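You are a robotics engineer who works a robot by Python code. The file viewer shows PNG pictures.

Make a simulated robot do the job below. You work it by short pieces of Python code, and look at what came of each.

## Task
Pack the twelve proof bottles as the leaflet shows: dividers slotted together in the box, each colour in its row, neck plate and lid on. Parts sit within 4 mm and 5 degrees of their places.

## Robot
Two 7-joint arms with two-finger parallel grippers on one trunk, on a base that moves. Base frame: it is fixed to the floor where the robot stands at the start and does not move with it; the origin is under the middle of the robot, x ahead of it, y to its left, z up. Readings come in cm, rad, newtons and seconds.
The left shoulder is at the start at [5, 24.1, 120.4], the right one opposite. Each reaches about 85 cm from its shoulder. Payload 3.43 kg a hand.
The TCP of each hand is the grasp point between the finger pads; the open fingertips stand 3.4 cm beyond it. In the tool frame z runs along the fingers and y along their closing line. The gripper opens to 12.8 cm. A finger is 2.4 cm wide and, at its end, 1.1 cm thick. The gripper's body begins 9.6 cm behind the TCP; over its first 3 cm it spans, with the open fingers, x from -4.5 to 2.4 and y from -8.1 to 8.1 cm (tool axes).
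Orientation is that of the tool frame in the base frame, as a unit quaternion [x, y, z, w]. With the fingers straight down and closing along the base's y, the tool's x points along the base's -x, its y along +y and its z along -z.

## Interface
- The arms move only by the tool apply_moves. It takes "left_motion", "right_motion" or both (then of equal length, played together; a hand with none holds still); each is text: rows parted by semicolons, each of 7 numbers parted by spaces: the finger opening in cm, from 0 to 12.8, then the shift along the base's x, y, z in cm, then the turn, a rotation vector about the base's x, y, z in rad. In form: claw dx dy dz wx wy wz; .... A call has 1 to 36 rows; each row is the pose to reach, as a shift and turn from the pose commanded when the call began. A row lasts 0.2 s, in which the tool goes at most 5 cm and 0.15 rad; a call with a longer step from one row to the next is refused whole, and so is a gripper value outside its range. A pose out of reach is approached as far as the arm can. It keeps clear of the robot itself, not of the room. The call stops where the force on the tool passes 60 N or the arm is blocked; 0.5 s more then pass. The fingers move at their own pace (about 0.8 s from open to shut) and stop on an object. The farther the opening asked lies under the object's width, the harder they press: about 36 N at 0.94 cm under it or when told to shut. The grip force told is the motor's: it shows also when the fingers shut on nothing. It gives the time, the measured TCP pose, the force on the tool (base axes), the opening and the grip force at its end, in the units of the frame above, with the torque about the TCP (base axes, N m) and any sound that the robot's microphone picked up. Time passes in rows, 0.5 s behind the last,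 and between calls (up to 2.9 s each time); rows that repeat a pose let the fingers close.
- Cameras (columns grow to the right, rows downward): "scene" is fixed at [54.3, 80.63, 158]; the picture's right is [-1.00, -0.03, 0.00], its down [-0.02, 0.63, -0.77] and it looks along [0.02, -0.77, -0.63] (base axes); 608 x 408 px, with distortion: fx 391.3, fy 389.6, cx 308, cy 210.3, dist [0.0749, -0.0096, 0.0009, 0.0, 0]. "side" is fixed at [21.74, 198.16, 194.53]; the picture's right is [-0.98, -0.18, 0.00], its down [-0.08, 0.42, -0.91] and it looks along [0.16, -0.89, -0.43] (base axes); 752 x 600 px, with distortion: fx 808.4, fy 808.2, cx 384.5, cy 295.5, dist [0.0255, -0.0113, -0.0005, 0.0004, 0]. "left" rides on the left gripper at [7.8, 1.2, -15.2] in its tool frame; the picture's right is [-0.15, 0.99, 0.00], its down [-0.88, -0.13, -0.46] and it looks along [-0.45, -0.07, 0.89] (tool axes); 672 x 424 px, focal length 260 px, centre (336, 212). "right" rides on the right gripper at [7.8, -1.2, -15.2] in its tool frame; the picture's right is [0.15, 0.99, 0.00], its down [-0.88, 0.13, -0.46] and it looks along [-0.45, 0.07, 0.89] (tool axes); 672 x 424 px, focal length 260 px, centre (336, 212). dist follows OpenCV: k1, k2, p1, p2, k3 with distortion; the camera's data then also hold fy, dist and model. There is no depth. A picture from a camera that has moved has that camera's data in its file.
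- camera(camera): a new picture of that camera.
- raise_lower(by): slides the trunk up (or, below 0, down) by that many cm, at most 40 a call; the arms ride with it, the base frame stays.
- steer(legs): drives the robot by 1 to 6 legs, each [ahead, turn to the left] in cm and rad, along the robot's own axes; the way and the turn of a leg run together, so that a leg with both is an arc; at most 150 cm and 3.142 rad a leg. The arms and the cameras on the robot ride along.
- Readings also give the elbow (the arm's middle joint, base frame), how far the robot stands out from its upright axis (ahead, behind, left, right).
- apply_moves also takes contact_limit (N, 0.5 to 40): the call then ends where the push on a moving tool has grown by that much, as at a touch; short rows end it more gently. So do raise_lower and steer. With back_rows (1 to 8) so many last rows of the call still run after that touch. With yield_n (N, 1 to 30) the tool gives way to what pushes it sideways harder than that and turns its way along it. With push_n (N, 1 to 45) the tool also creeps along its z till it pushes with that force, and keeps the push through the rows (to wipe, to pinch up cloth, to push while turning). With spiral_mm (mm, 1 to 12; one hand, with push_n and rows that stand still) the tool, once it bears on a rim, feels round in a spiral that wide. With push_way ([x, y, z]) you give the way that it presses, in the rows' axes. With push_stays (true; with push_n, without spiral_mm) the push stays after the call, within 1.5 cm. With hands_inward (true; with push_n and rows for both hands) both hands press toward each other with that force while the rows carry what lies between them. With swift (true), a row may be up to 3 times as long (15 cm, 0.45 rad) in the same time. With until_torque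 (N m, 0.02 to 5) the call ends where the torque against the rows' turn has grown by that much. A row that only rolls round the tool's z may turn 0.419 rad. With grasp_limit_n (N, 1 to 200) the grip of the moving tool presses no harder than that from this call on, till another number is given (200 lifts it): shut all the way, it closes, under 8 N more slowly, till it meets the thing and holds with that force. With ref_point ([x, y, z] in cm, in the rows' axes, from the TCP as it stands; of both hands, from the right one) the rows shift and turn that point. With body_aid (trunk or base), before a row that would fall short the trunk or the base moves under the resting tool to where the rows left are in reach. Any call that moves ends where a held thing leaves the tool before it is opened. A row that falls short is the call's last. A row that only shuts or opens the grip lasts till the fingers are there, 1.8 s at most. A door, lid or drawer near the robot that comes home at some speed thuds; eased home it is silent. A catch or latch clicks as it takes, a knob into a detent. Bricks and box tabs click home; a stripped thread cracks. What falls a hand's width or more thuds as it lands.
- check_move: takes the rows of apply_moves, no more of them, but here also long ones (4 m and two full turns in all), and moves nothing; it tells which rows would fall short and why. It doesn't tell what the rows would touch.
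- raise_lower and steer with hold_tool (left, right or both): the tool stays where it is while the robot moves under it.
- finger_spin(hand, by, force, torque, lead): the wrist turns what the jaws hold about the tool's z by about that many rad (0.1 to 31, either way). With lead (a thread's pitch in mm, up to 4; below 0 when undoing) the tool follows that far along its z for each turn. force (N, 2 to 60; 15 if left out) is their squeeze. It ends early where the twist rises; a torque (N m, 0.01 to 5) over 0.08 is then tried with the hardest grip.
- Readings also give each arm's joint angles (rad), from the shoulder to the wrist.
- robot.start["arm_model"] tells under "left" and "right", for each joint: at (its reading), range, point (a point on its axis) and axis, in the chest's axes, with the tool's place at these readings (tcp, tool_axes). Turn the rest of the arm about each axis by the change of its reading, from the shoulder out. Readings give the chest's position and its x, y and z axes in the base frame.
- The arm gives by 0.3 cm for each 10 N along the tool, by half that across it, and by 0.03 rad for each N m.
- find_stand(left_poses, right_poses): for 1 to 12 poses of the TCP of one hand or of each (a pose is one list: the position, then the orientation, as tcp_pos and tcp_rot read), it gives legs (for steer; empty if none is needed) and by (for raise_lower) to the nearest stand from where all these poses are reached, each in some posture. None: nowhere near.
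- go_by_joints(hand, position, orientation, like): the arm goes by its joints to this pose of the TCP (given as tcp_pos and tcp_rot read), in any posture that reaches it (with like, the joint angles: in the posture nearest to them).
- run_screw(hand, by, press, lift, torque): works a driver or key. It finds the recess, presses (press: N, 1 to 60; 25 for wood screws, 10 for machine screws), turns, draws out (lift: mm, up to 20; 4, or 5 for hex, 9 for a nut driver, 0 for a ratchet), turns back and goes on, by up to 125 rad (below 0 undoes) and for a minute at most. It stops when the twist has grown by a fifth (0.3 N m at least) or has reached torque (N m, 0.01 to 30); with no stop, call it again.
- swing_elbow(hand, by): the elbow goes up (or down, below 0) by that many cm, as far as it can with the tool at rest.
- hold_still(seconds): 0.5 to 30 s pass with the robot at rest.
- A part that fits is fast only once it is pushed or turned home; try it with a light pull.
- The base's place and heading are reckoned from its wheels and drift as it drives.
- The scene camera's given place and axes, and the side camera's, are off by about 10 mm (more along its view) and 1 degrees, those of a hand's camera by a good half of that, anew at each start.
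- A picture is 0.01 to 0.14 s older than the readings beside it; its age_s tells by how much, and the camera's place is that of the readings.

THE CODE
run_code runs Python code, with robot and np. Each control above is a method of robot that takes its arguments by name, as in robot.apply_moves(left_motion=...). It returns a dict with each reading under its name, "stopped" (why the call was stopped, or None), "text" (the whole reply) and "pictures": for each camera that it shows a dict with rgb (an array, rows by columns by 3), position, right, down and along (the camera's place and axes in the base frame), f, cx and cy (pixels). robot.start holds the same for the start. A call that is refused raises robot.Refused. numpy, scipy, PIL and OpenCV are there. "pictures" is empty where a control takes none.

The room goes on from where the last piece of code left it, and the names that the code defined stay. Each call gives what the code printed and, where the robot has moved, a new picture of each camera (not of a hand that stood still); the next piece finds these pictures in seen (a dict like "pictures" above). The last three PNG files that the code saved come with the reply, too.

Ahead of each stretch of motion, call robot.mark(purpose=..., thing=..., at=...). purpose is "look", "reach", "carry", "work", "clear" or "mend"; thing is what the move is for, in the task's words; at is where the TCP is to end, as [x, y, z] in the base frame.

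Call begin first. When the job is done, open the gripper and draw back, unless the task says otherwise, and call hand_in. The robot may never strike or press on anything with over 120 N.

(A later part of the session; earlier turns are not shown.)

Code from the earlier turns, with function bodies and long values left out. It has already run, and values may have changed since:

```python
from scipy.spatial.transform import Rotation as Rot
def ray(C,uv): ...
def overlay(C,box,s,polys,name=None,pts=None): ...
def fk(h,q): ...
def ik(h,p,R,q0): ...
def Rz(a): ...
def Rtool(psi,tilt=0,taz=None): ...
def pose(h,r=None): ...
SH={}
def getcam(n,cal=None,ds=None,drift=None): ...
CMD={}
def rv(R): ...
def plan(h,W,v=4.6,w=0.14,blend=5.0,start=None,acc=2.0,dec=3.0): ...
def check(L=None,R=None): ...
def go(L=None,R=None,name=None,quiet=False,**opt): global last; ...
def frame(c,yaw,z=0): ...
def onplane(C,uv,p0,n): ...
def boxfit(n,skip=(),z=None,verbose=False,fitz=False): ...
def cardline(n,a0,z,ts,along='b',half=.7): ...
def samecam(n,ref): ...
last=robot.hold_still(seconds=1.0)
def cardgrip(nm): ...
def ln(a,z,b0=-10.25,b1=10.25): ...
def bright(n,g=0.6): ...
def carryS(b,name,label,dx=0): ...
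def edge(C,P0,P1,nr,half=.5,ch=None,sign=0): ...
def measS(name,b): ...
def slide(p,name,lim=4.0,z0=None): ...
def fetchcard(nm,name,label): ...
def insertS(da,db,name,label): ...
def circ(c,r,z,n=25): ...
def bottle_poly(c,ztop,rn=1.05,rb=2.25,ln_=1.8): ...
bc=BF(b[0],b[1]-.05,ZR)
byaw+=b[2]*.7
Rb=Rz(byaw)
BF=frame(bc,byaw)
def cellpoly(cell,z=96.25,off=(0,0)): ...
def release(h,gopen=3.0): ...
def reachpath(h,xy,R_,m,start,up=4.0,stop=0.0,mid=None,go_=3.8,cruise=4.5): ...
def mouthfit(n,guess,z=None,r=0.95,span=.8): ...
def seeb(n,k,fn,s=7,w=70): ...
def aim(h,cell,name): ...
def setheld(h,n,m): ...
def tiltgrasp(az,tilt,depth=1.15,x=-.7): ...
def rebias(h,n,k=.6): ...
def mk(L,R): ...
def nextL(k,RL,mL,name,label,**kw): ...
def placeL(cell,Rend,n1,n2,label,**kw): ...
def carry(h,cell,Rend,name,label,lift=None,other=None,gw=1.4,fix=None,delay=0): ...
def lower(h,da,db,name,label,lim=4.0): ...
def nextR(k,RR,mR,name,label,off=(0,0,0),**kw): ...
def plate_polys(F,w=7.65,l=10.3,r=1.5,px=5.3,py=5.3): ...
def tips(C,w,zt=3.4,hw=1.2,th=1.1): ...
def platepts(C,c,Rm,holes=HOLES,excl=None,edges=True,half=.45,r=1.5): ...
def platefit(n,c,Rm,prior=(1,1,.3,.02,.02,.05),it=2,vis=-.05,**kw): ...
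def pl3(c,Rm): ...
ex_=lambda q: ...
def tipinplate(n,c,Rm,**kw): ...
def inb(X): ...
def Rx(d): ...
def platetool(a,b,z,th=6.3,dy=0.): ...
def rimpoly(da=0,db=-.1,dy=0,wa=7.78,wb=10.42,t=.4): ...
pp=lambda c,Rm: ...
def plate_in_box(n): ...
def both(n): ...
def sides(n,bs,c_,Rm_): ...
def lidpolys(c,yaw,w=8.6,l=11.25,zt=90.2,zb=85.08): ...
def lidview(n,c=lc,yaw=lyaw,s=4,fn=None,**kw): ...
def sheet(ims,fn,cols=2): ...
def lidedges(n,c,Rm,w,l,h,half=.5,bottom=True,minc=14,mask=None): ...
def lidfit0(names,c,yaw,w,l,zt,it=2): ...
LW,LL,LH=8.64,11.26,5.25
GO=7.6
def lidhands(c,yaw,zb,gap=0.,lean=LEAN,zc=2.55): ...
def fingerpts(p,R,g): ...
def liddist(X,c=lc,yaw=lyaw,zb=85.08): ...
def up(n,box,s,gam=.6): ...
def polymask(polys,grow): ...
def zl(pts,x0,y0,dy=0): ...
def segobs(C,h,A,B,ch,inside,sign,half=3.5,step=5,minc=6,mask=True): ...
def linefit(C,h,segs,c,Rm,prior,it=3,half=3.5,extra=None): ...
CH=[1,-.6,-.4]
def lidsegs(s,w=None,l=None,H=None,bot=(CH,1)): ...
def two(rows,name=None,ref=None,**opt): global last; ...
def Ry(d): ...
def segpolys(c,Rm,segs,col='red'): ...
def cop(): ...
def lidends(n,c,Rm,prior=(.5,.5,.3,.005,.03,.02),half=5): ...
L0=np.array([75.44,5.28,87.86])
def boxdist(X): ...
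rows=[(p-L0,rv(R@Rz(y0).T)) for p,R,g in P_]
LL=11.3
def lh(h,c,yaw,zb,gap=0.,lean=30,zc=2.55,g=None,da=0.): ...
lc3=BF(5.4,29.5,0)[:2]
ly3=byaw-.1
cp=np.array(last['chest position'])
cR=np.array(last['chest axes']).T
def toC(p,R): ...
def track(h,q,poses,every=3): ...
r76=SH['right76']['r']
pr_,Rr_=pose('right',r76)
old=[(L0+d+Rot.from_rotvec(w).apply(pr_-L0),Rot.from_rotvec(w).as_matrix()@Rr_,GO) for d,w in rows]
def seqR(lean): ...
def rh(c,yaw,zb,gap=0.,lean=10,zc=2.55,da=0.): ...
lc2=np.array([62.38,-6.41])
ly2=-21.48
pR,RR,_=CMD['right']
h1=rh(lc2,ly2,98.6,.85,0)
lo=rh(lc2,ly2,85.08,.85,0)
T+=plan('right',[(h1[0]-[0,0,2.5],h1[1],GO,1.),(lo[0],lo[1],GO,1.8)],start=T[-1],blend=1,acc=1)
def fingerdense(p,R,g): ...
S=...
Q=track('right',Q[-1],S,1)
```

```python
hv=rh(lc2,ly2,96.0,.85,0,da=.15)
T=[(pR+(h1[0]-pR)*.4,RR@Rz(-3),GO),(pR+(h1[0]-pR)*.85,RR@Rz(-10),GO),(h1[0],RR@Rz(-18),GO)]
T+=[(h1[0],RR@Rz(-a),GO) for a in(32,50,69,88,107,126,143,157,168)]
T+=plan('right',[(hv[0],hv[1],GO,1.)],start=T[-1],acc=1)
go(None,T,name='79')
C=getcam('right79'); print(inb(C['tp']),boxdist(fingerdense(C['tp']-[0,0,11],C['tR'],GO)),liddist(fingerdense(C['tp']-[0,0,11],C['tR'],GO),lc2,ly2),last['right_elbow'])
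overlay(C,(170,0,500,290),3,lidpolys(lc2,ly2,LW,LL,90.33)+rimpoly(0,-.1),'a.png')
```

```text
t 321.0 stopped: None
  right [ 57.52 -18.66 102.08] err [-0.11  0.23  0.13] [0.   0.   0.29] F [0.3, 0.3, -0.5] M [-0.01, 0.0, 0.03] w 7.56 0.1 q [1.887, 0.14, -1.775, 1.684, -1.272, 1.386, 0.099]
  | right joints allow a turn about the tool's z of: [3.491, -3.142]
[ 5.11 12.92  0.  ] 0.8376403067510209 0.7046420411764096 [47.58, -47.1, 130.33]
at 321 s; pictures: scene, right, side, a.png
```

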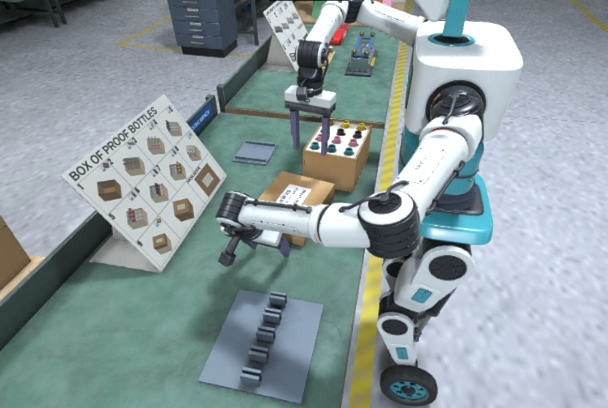

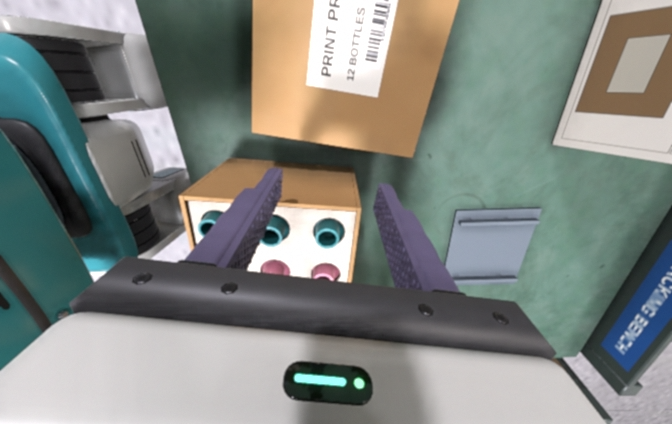

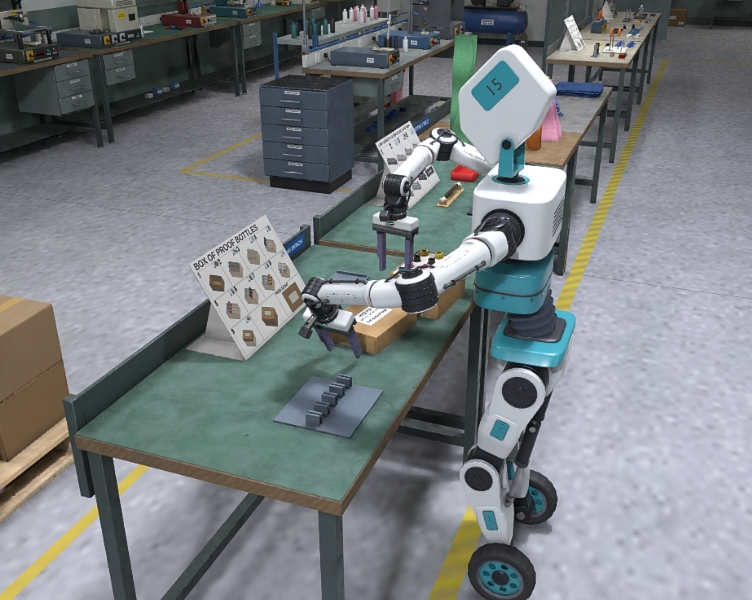

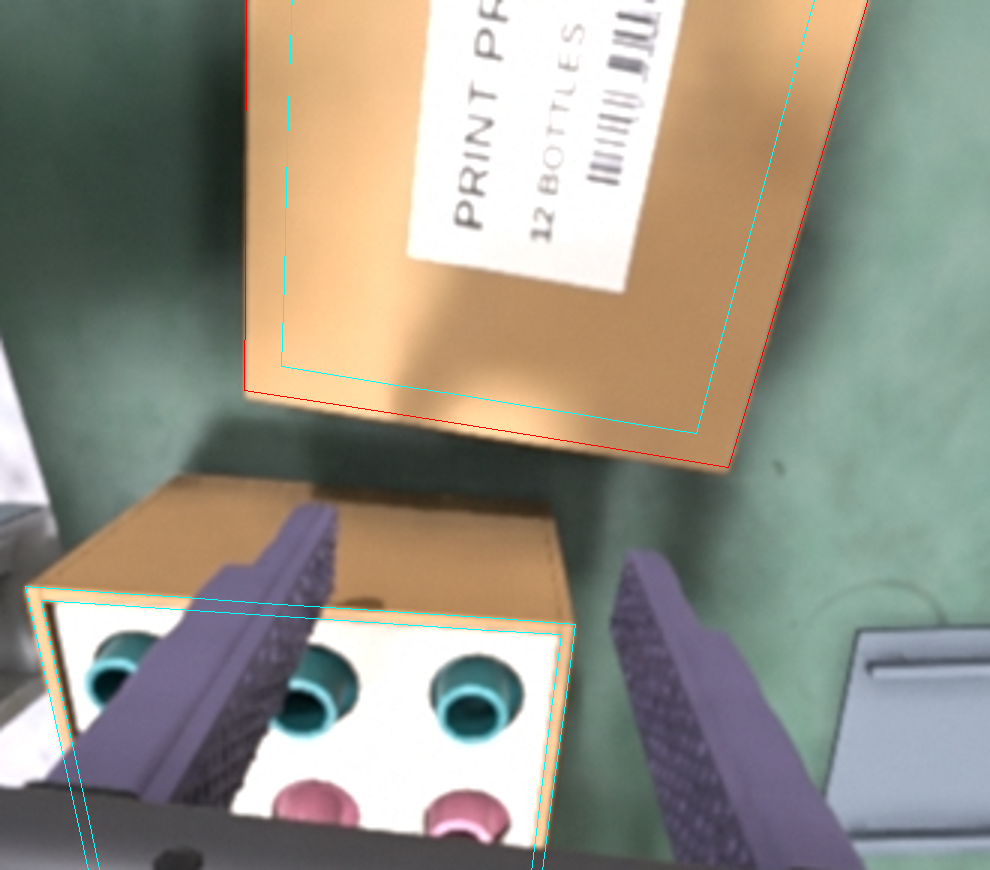

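```python
def bodypts(p,R): return np.array([p+R@np.array([x,y,z]) for x in np.linspace(-4.5,2.4,8) for y in np.linspace(-8.1,8.1,17) for z in(-9.6,-12.6)])
a1=rh(lc2,ly2,94.5,1.1,0,da=.25); a2=rh(lc2,ly2,85.08,1.1,0,da=.25); a3=rh(lc2+(lc3-lc2)*.1,ly2,85.08,0,1.5,da=.2); a4=rh(lc3,ly3,85.08,0,10)
TR=plan('right',[(a1[0],a1[1],GO,1.1),(a2[0],a2[1],GO,1.1),(a3[0],a3[1],GO,.6),(a4[0],a4[1],GO,.6)],blend=.6)
l1=lh('left',lc3,ly3,85.08,.45)
TL=[CMD['left']]*(len(TR)-4)+[(CMD['left'][0]+(l1[0]-CMD['left'][0])*f,l1[1],GO) for f in(.25,.5,.8,1)]
print(len(TR),check(TL,TR))
cl_=[(round(boxdist(fingerdense(*r)),1),round(boxdist(bodypts(r[0],r[1])),1)) for r in TR]; print(np.array(cl_).T)
assert np.min(cl_)>.65
go(TL,TR,name='80')
def lidtopsegs(s):
    m=(0,0,LH); S=[((-LW,s*LL,LH),(LW,s*LL,LH),m,CH,1,'end')]
    for k in(-1,1): S.append(((k*LW,s*LL,LH),(k*LW,-s*2,LH),m,CH,1,'s%+d'%k))
    return S
def lidnow(n,c,Rm,pl=(.5,.5,.3,.005,.03,.02),pr=(.5,.5,.1,.005,.005,.02),half=5,img=True):
    out={}; ims=[]
    for h,s,segs,prior in(('left',1,lidsegs(1),pl),('right',-1,lidtopsegs(-1),pr)):
        C=getcam(h+n); c_,Rm_,st,obs=linefit(C,h,segs,c,Rm,prior,half=half); out[h]=(c_,Rm_,C); e=c_+Rm_@[0,s*LL,0]
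        print(h,'end',inb(e)[:2],round(e[2],2),np.degrees(rv(Rb.T@Rm_)),st,'tcp in lid',Rm_.T@(C['tp']-c_))
        ims.append(overlay(C,(170,60,500,290) if h=='left' else (170,0,520,260),3,segpolys(c_,Rm_,segs)))
    if img: sheet(ims,'a.png',1)
    return out
o=lidnow('80',np.r_[lc3,85.08],Rz(ly3))
```

```text
19 every row is in reach
[[ 1.6  1.   0.8  0.8  0.8  0.8  0.8  0.8  0.8  0.8  0.9  1.1  1.5  2.   2.3  2.8  3.1  3.2  3.3]
 [13.1 12.3 11.2 10.1  9.1  8.   6.9  5.8  4.7  3.7  2.6  2.4  2.3  2.1  1.9  1.7  1.6  1.6  1.6]]
t 325.0 stopped: None
  left [66.75 10.9  89.96] err [-0.05 -0.03 -0.01] [-0.16 -0.01 -0.15] F [-0.9, -0.1, -0.2] M [0.01, -0.02, -0.02] w 7.67 0.0 q [1.274, 1.257, -1.541, 1.574, 2.021, -1.246, -1.515]
  right [ 58.67 -15.22  91.07] err [-0.11  0.22  0.3 ] [ 0.08 -0.08  0.01] F [-0.8, -0.4, -0.3] M [0.02, -0.01, -0.01] w 7.56 0.1 q [1.672, 0.124, -1.901, 1.681, -1.517, 1.07, 0.075]
  | left joints allow a turn about the tool's z of: [1.396, -4.538]
  | right joints allow a turn about the tool's z of: [2.967, -2.967]
left end [ 5.5  41.21] 85.15 [ 0.04  0.01 -0.48] {'bot': (26, 0.01), 'top': (22, 0.01)} tcp in lid [-0.02 14.06  4.82]
right end [ 5.29 18.33] 85.08 [-0.   -0.01 -0.59] {'end': (37, -0.09)} tcp in lid [ -0.02 -13.14   6.02]
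at 325 s; pictures: scene, right, left, side, a.png
```

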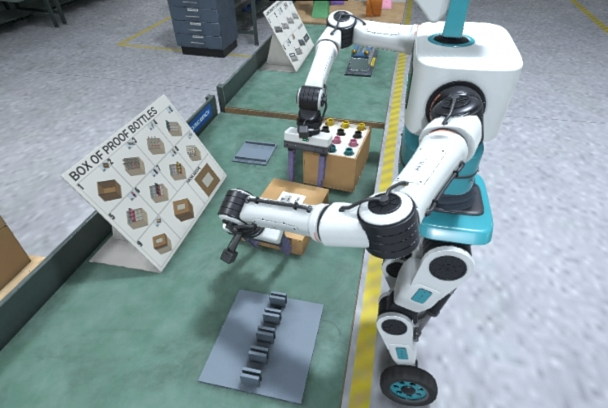

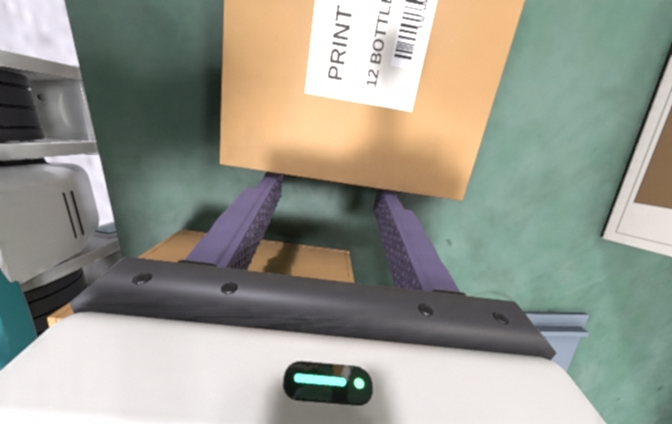

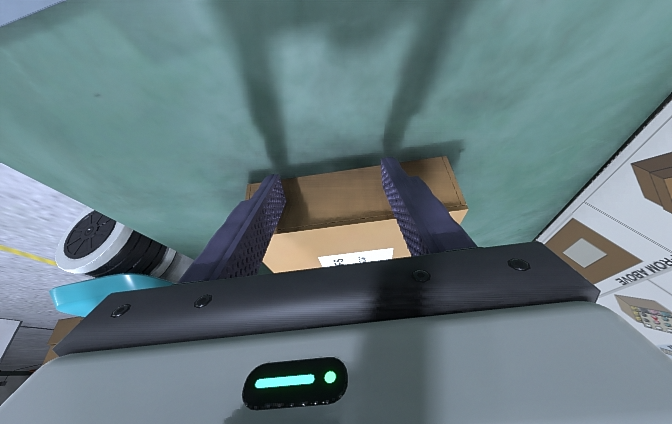

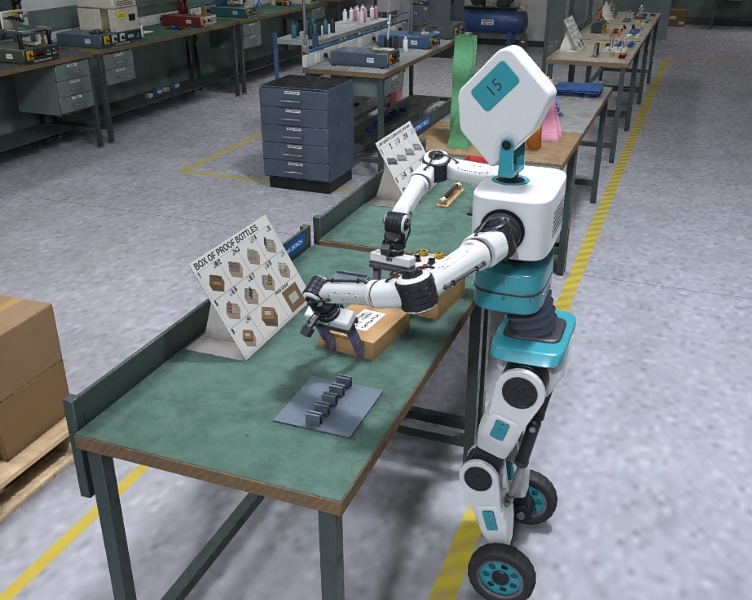

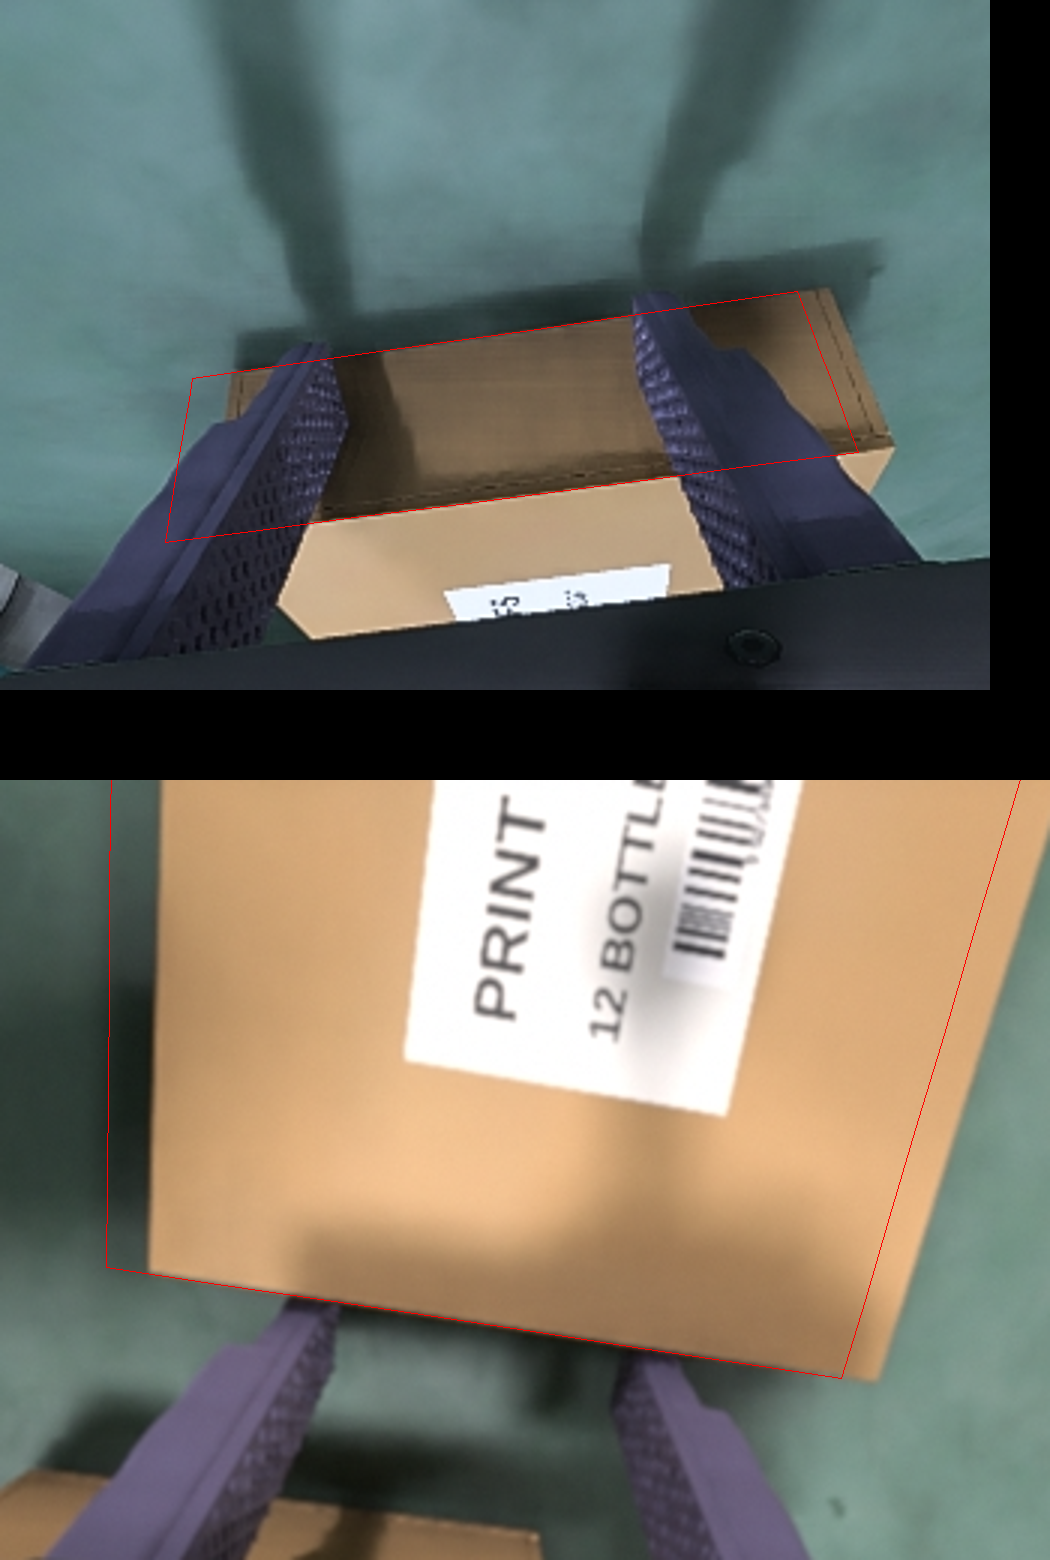

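```python
pL,RL,_=CMD['left']; pR,RR,_=CMD['right']; ea,eb=Rz(byaw-.5)[:,0],Rz(byaw-.5)[:,1]
st=[(.4,.1,0),(.95,.1,0),(.95,-.2,0),(.95,-.5,0),(.95,-.5,0),(.95,-.5,.15),(.95,-.5,.35),(.95,-.5,.35),(.95,-.5,.35),(.95,-.5,.35)]
go([(pL+ea*a+eb*o-[0,0,z],Rz(-.25)@RL,GO) for a,o,z in st],[(pR+ea*a-eb*o-[0,0,z],RR,GO) for a,o,z in st],name='81')
cop()
o=lidnow('81',BF(6.35,29.7,85.08),Rz(byaw-.5))
```

```text
t 327.1 stopped: None
  left [67.71 10.42 89.65] err [0.15 0.25 0.03] [ 0.19 -0.34 -0.01] F [1.2, 5.0, -0.1] M [0.12, -0.05, 0.06] w 7.67 0.0 q [1.271, 1.225, -1.534, 1.545, 2.011, -1.248, -1.513]
  right [ 59.8  -15.4   90.56] err [-0.03 -0.16  0.14] [-0.38  0.17 -0.21] F [-1.1, -4.8, -0.4] M [-0.15, 0.05, -0.04] w 7.56 0.1 q [1.655, 0.108, -1.901, 1.627, -1.506, 1.08, 0.037]
  | left joints allow a turn about the tool's z of: [1.396, -4.538]
  | right joints allow a turn about the tool's z of: [2.967, -2.967]
left Fa -0.3 Fb 5.1 Fz -0.1 centre of pressure a 1.2 Mb -0.01
right Fa 0.4 Fb -4.9 Fz -0.4 centre of pressure a 0.8 Mb 0.00
left end [ 6.47 41.11] 84.87 [ 1.45  0.3  -0.48] {'bot': (28, 0.02), 'top': (23, 0.0), 'v-1': (3, -0.12), 'v+1': (11, 0.01)} tcp in lid [-0.09 14.13  4.7 ]
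right end [ 6.31 18.48] 85.15 [-0.07  0.26 -0.28] {'end': (40, 0.01), 's-1': (32, 0.0), 's+1': (41, 0.0)} tcp in lid [ -0.01 -13.06   5.51]
at 327 s; pictures: scene, right, left, side, a.png
```

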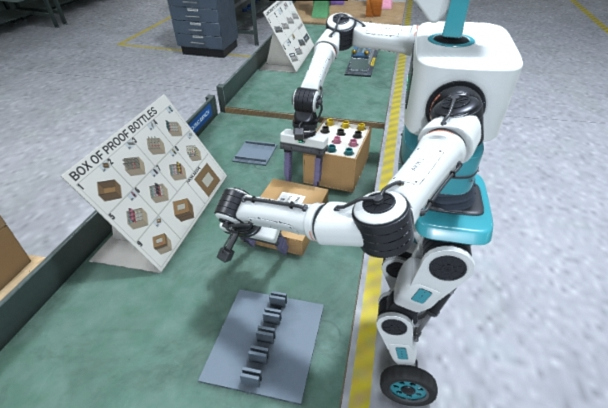

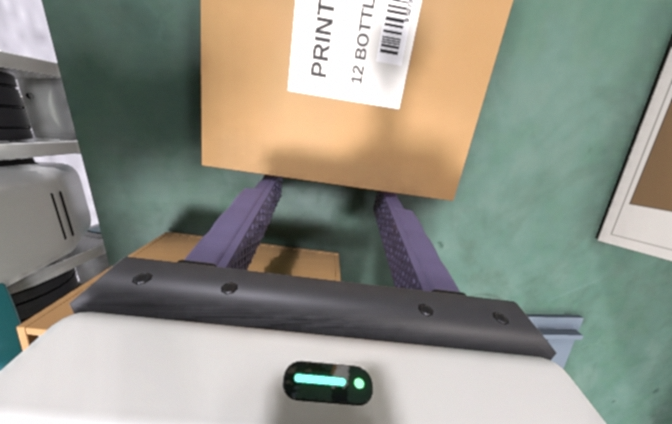

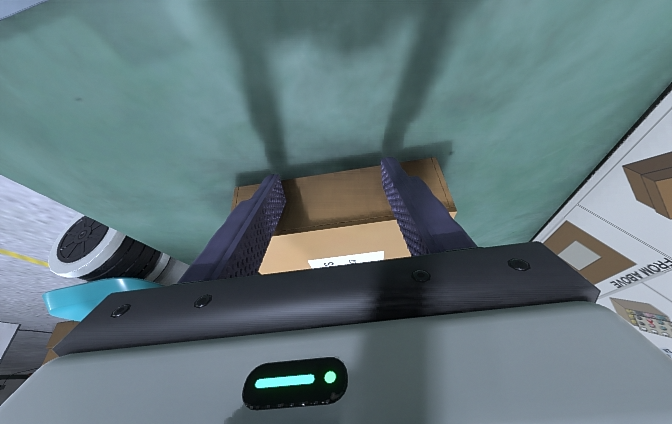

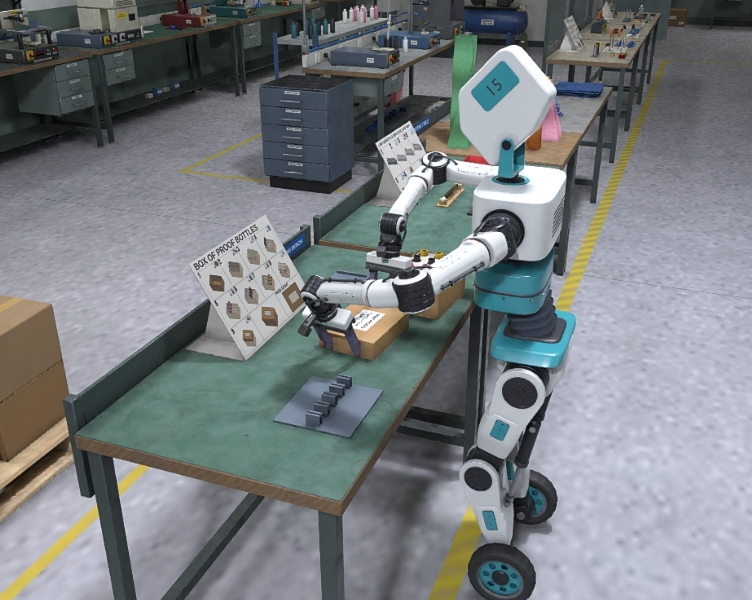

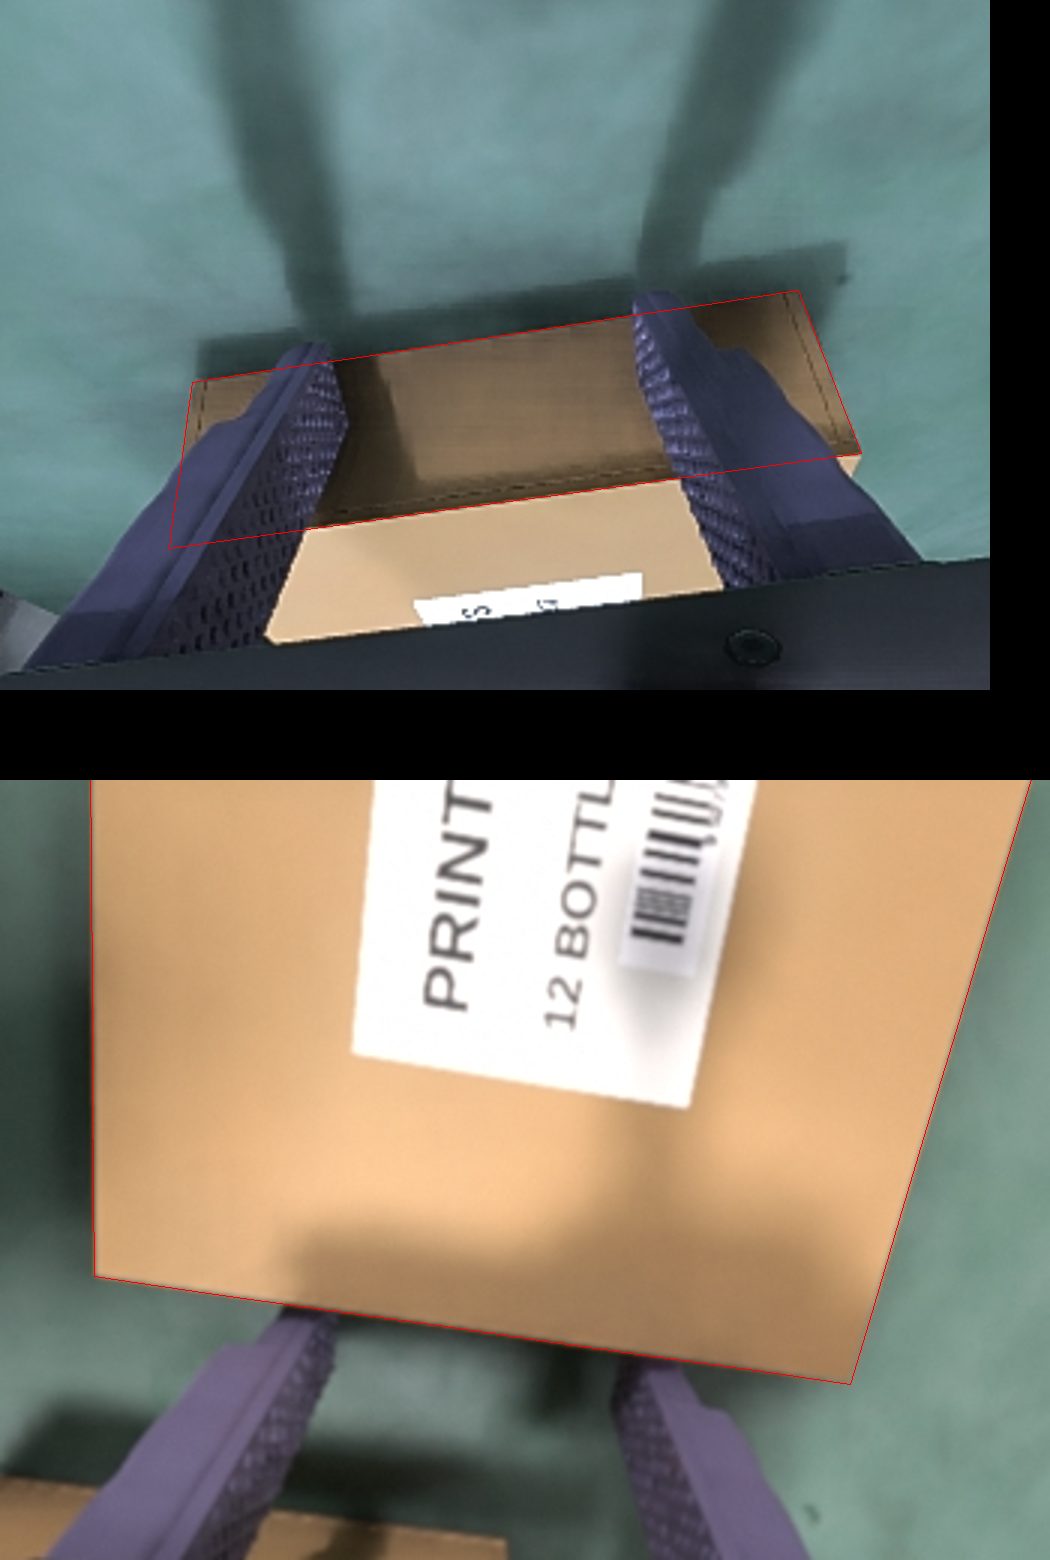

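```python
GO=8.4; LEANS={'left':26,'right':20}; ZC=3.4
def ph(h,c,yaw,zb,gap=0.,da=0.):
    s=1 if h=='left' else -1; t=LEANS[h]; R=Rtool(yaw+(0 if s>0 else 180),t,yaw+(270 if s>0 else 90))
    o=R[:,1]*np.sign(R[:,1]@Rz(yaw)[:,1]*s); tip=frame(c,yaw,0)(da,s*(LL+gap),zb+ZC)
    return (tip-3.4*R[:,2]-GO/2*o,R,GO)
def fdense(p,R,g):
    return np.array([p+R@np.array([x,s*(g/2+y*(1.1 if z>1.2 else 2.3)),z]) for x in(-1.2,0,1.2) for s in(-1,1) for y in(0,.5,1) for z in np.arange(3.4,-9.7,-.7)])
lc4=BF(6.39,29.8,0)[:2]; ly4=byaw-.4
pL,RL,_=CMD['left']; pR,RR,_=CMD['right']; eb=Rz(ly4)[:,1]
fL=ph('left',lc4,ly4,85.08,.7); fR=ph('right',lc4,ly4,85.08,.7)
def slerp(A,B,f): return Rot.from_rotvec(rv(B@A.T)*f).as_matrix()@A
TL=plan('left',[(pL+eb*1.2+[0,0,.8],RL,7.7,1.),(pL+eb*1.2+[0,0,4.6],slerp(RL,fL[1],.1),None,2.),(fL[0]+eb*1.2+[0,0,2.0],slerp(RL,fL[1],.85),GO,2.),(fL[0],fL[1],GO,1.)],blend=1.2)
TR=plan('right',[(pR-eb*1.1+[0,0,.8],RR,7.7,1.),(pR-eb*.6+[0,0,4.8],slerp(RR,fR[1],.08),None,2.),(fR[0]-eb*.6+[0,0,2.4],slerp(RR,fR[1],.85),GO,2.),(fR[0],fR[1],GO,1.)],blend=1.2)
print(len(TL),len(TR),check(TL,TR))
for T in(TL,TR): print(np.array([(liddist(fdense(*r),lc4,ly4),boxdist(fdense(*r)),boxdist(bodypts(r[0],r[1]))) for r in T]).T.round(1))
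for h,T in(('left',TL),('right',TR)):
    Q=track(h,np.array(last[h+'_joint angles']),T,30)
    S=[ph(h,lc4,ly4,z) for z in(90,95)]+[ph(h,lc4+(bc[:2]-lc4)*f,ly4,99.5) for f in np.linspace(.1,1,4)]+[ph(h,bc,ly4,93)]
    track(h,Q[-1],S,1)
SL=[ph('left',lc4,ly4,z) for z in(85.08,95)]+[ph('left',lc4+(bc[:2]-lc4)*f,ly4,99.5) for f in np.linspace(.1,1,4)]+[ph('left',bc,ly4,93)]
SR=[ph('right',lc4,ly4,z) for z in(85.08,95)]+[ph('right',lc4+(bc[:2]-lc4)*f,ly4,99.5) for f in np.linspace(.1,1,4)]+[ph('right',bc,ly4,93)]
print(check(TL[::3]+SL,TR[::3]+[TR[-1]]*(len(TL[::3])-len(TR[::3]))+SR))
print('body gap',np.min(np.linalg.norm(bodypts(*SL[0][:2])[:,None]-bodypts(*SR[0][:2])[None],axis=2)))
```

```text
17 17 every row is in reach
[[ 0.   0.4  0.7  1.   1.5  1.5  1.6  1.8  1.8  1.8  1.7  1.7  1.6  1.2  0.9  0.8  0.7]
 [30.1 30.7 31.  30.6 29.7 28.9 27.9 27.  26.2 25.4 24.7 24.2 23.7 23.1 22.7 22.5 22.4]
 [33.9 34.5 35.  35.  34.  33.  32.  31.  30.3 29.6 29.1 28.7 28.4 27.8 27.3 27.1 27. ]]
[[0.  0.6 0.5 1.1 1.6 1.7 1.7 1.7 1.7 1.6 1.5 1.4 1.3 0.9 0.8 0.7 0.7]
 [3.5 3.  2.8 3.1 2.9 2.4 2.1 1.7 1.5 1.4 1.3 1.3 1.3 1.5 1.4 1.4 1.3]
 [1.6 1.6 2.9 4.7 5.  4.8 4.6 4.3 4.1 3.9 3.7 3.5 3.4 2.7 1.9 1.4 1.2]]
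[68. 10. 90.] [ 1.27  1.22 -1.53  1.55  2.01 -1.25 -1.51] 0.0
[66.  6. 93.] [ 1.29  1.2  -1.43  1.72  1.88 -1.3  -2.82] 0.0
[66.  6. 98.] [ 1.37  1.21 -1.39  1.76  1.92 -1.4  -2.75] 0.0
[ 66.   6. 103.] [ 1.46  1.2  -1.34  1.75  1.97 -1.51 -2.7 ] 0.0
[ 65.   3. 108.] [ 1.55  1.16 -1.3   1.81  2.01 -1.57 -2.56] 0.0
[ 60.  -5. 108.] [ 1.57  1.04 -1.31  1.99  1.97 -1.46 -2.28] 0.0
[ 56. -13. 108.] [ 1.6   0.84 -1.34  2.09  1.9  -1.36 -1.99] 0.0
[ 52. -21. 108.] [ 1.64  0.57 -1.38  2.1   1.8  -1.29 -1.72] 0.0
[ 52. -21. 101.] [ 1.53  0.59 -1.49  2.13  1.64 -1.19 -1.73] 0.0
[ 60. -15.  91.] [ 1.65  0.12 -1.9   1.63 -1.51  1.07  0.04] 0.0
[ 61. -12.  93.] [ 1.62  0.14 -1.81  1.65 -1.56  0.98 -1.52] 0.0
[ 61. -11.  98.] [ 1.69  0.14 -1.74  1.65 -1.48  1.06 -1.53] 0.0
[ 61. -11. 103.] [ 1.77  0.15 -1.67  1.64 -1.39  1.14 -1.55] 0.0
[ 60. -14. 108.] [ 1.84  0.24 -1.61  1.72 -1.32  1.21 -1.55] 0.0
[ 55. -22. 108.] [ 1.86  0.54 -1.6   2.02 -1.31  1.22 -1.55] 0.0
[ 51. -30. 108.] [ 1.87  0.86 -1.58  2.23 -1.26  1.27 -1.65] 0.0
[ 46. -38. 108.] [ 1.88  1.21 -1.56  2.36 -1.18  1.37 -1.86] 0.0
[ 46. -38. 101.] [ 1.74  1.24 -1.68  2.4  -1.39  1.23 -1.88] 0.0
every row is in reach
body gap 10.153564372809788
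at 327 s; pictures: scene, side
```

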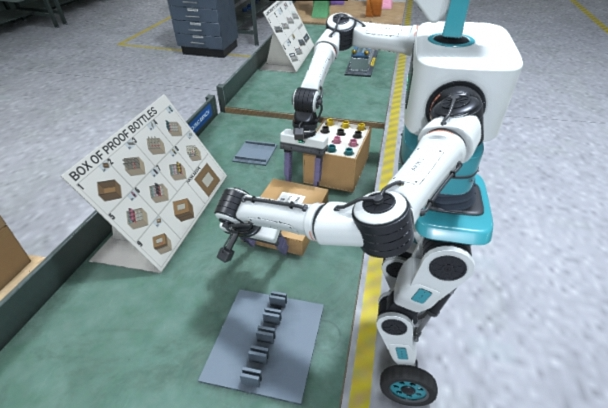

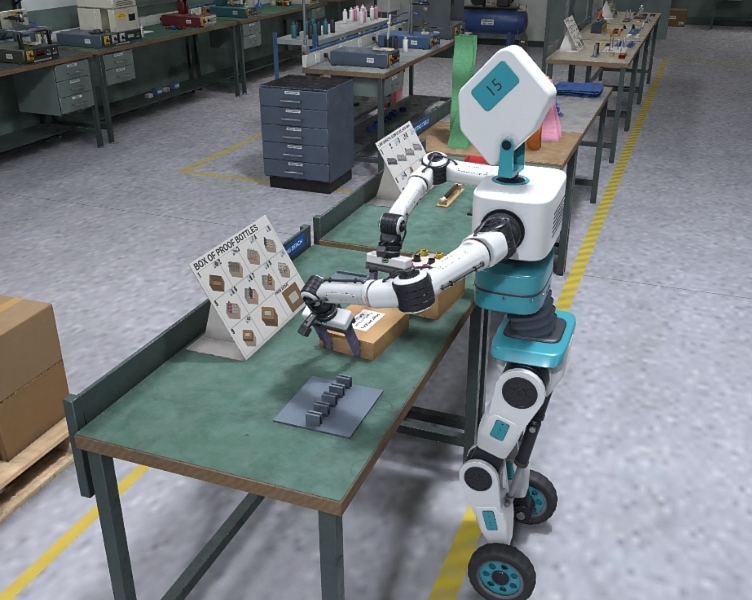

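```python
C=getcam('left72')
for uv in [(225+1000/6,150+42/6),(225+1095/6,150+155/6),(225+1165/6,150+160/6),(225+1290/6,150+315/6),(225+1440/6,150+465/6),(476,246),(180,282),(225,220)]:
    d=ray(C,np.array([uv]))[0]; o=C['tR'].T@(C['p']-C['tp']); d=C['tR'].T@d; X=o+d*(1.2-o[0])/d[0]; print(np.round(X,1),'thick',round(abs(X[1])-3.83,1))
def ph(h,c,yaw,zb,gap=0.,da=0.):
    s=1 if h=='left' else -1; t=LEANS[h]; R=Rtool(yaw+180,t,yaw+(270 if s>0 else 90))
    o=R[:,1]*np.sign(R[:,1]@Rz(yaw)[:,1]*s); tip=frame(c,yaw,0)(da,s*(LL+gap),zb+ZC)
    return (tip-3.4*R[:,2]-GO/2*o,R,GO)
LEANS={'left':23,'right':20}
fL=ph('left',lc4,ly4,85.08,.6); fR=ph('right',lc4,ly4,85.08,.55)
TL=plan('left',[(pL+eb*1.3+[0,0,.8],RL,7.7,1.),(pL+eb*1.2+[0,0,4.6],slerp(RL,fL[1],.1),None,2.),(fL[0]+eb*1.2+[0,0,2.0],slerp(RL,fL[1],.85),GO,2.),(fL[0],fL[1],GO,1.)],blend=1.2)
TR=plan('right',[(pR-eb*1.3+[0,0,.8],RR,7.7,1.),(pR-eb*.6+[0,0,4.8],slerp(RR,fR[1],.08),None,2.),(fR[0]-eb*.4+[0,0,2.4],slerp(RR,fR[1],.85),GO,2.),(fR[0],fR[1],GO,1.)],blend=1.2)
print(len(TL),len(TR),check(TL,TR))
for T in(TL,TR): print(np.array([(liddist(fdense(*r),lc4,ly4),boxdist(fdense(*r)),boxdist(bodypts(r[0],r[1]))) for r in T]).T.round(1))
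for h,T in(('left',TL),):
    Q=track(h,np.array(last[h+'_joint angles']),T,30)
    S=[ph(h,lc4,ly4,z) for z in(90,95)]+[ph(h,lc4+(bc[:2]-lc4)*f,ly4,99.5) for f in np.linspace(.1,1,4)]+[ph(h,bc,ly4,93)]
    track(h,Q[-1],S,1)
SL=[ph('left',lc4,ly4,z) for z in(85.08,95)]+[ph('left',lc4+(bc[:2]-lc4)*f,ly4,99.5) for f in np.linspace(.1,1,7)]+[ph('left',bc,ly4,93)]
SR=[ph('right',lc4,ly4,z) for z in(85.08,95)]+[ph('right',lc4+(bc[:2]-lc4)*f,ly4,99.5) for f in np.linspace(.1,1,7)]+[ph('right',bc,ly4,93)]
n=max(len(TL),len(TR)); pad=lambda T:(T+[T[-1]]*(n-len(T)))[::-1][::2][::-1]
print(check(pad(TL)+SL,pad(TR)+SR))
print('body gap',np.min(np.linalg.norm(bodypts(*SL[0][:2])[:,None]-bodypts(*SR[0][:2])[None],axis=2)))
```

```text
[1.2 4.7 3.6] thick 0.9
[ 1.2  4.9 -0.5] thick 1.1
[ 1.2  5.5 -0.9] thick 1.7
[ 1.2  5.5 -4.4] thick 1.7
[ 1.2  5.7 -6.7] thick 1.8
[ 1.2  5.5 -8. ] thick 1.7
[ 1.2 -5.5 -8. ] thick 1.7
[ 1.2 -5.6 -3.2] thick 1.8
17 17 every row is in reach
[[ 0.   0.4  0.7  0.9  1.4  1.4  1.5  1.7  1.7  1.7  1.6  1.6  1.5  1.1  0.8  0.7  0.6]
 [30.1 30.7 31.  30.6 29.7 28.8 27.9 26.9 26.1 25.3 24.5 23.9 23.4 22.7 22.4 22.2 22.1]
 [33.9 34.5 34.9 34.6 33.7 32.6 31.6 30.6 29.7 29.  28.4 27.9 27.5 26.8 26.4 26.1 25.9]]
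[[0.  0.6 0.7 0.9 1.6 1.7 1.7 1.6 1.5 1.4 1.3 1.2 1.  0.7 0.6 0.6 0.5]
 [3.5 2.9 2.7 3.  3.  2.5 2.2 1.9 1.7 1.6 1.6 1.6 1.6 1.7 1.5 1.5 1.5]
 [1.6 1.6 2.7 4.5 5.  4.8 4.6 4.3 4.1 3.9 3.8 3.6 3.4 2.7 1.9 1.4 1.3]]
[68. 10. 90.] [ 1.27  1.22 -1.53  1.55  2.01 -1.25 -1.51] 0.0
[66.  6. 93.] [ 1.45  1.19 -1.62  1.75  1.87 -1.26  0.36] 0.0
[66.  5. 98.] [ 1.53  1.2  -1.57  1.78  1.91 -1.36  0.43] 0.0
[ 66.   5. 103.] [ 1.62  1.19 -1.53  1.78  1.97 -1.47  0.47] 0.0
[ 65.   3. 108.] [ 1.71  1.15 -1.48  1.83  2.01 -1.53  0.6 ] 0.0
[ 60.  -5. 108.] [ 1.72  1.02 -1.49  2.    1.99 -1.42  0.88] 0.0
[ 56. -13. 108.] [ 1.75  0.81 -1.5   2.09  1.93 -1.31  1.17] 0.0
[ 51. -21. 108.] [ 1.78  0.54 -1.52  2.07  1.87 -1.23  1.42] 0.0
[ 51. -21. 101.] [ 1.67  0.54 -1.62  2.11  1.7  -1.13  1.44] 0.0
every row is in reach
body gap 9.251949001890507
at 327 s; pictures: scene, side
```

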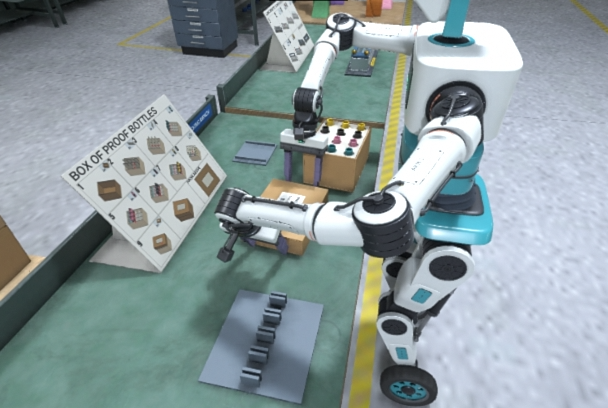

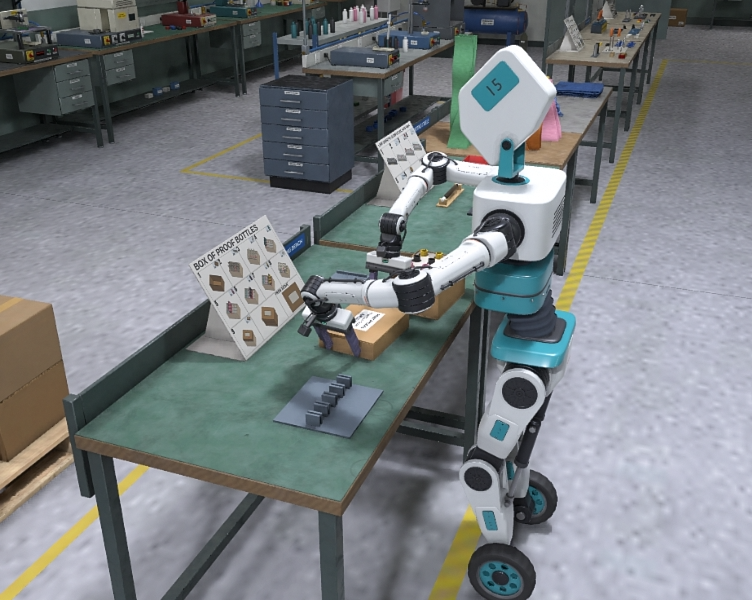

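```python
robot.mark(purpose='mend',thing='lid',at=[float(x) for x in fR[0]])
go(TL,TR,name='82')
def padpt(C,s,g=None):
    R=C['tR']; o=R[:,1]*np.sign(R[:,1]@Rb[:,1]*s); return C['tp']+3.4*R[:,2]+(g or GO)/2*o
for h,s in(('left',1),('right',-1)):
    C=getcam(h+'82'); print(h,Rz(ly4).T@(padpt(C,s)-np.r_[lc4,85.08]))
sheet([overlay(getcam(h+'82'),(0,0,672,300),2,lidpolys(lc4,ly4,LW,LL,90.33)) for h in('left','right')],'a.png',1)
```

```text
t 331.0 stopped: None
  left [66.4   5.79 93.32] err [ 0.01 -0.22  0.07] [-0.02 -0.24 -0.1 ] F [-0.7, 0.3, 0.5] M [0.01, 0.02, -0.01] w 8.38 0.1 q [1.45, 1.19, -1.621, 1.754, 1.873, -1.255, 0.363]
  right [ 60.92 -11.47  93.15] err [-0.01  0.12  0.04] [-0.09 -0.04  0.28] F [-0.5, -0.7, 0.0] M [0.02, 0.0, -0.02] w 8.35 0.0 q [1.607, 0.138, -1.803, 1.641, -1.567, 0.995, -1.525]
  | left joints allow a turn about the tool's z of: [3.316, -2.618]
  | right joints allow a turn about the tool's z of: [4.538, -1.396]
left [ 0.15 11.75  3.47]
right [ -0.04 -11.76   3.59]
at 331 s; pictures: scene, right, left, side, a.png
```

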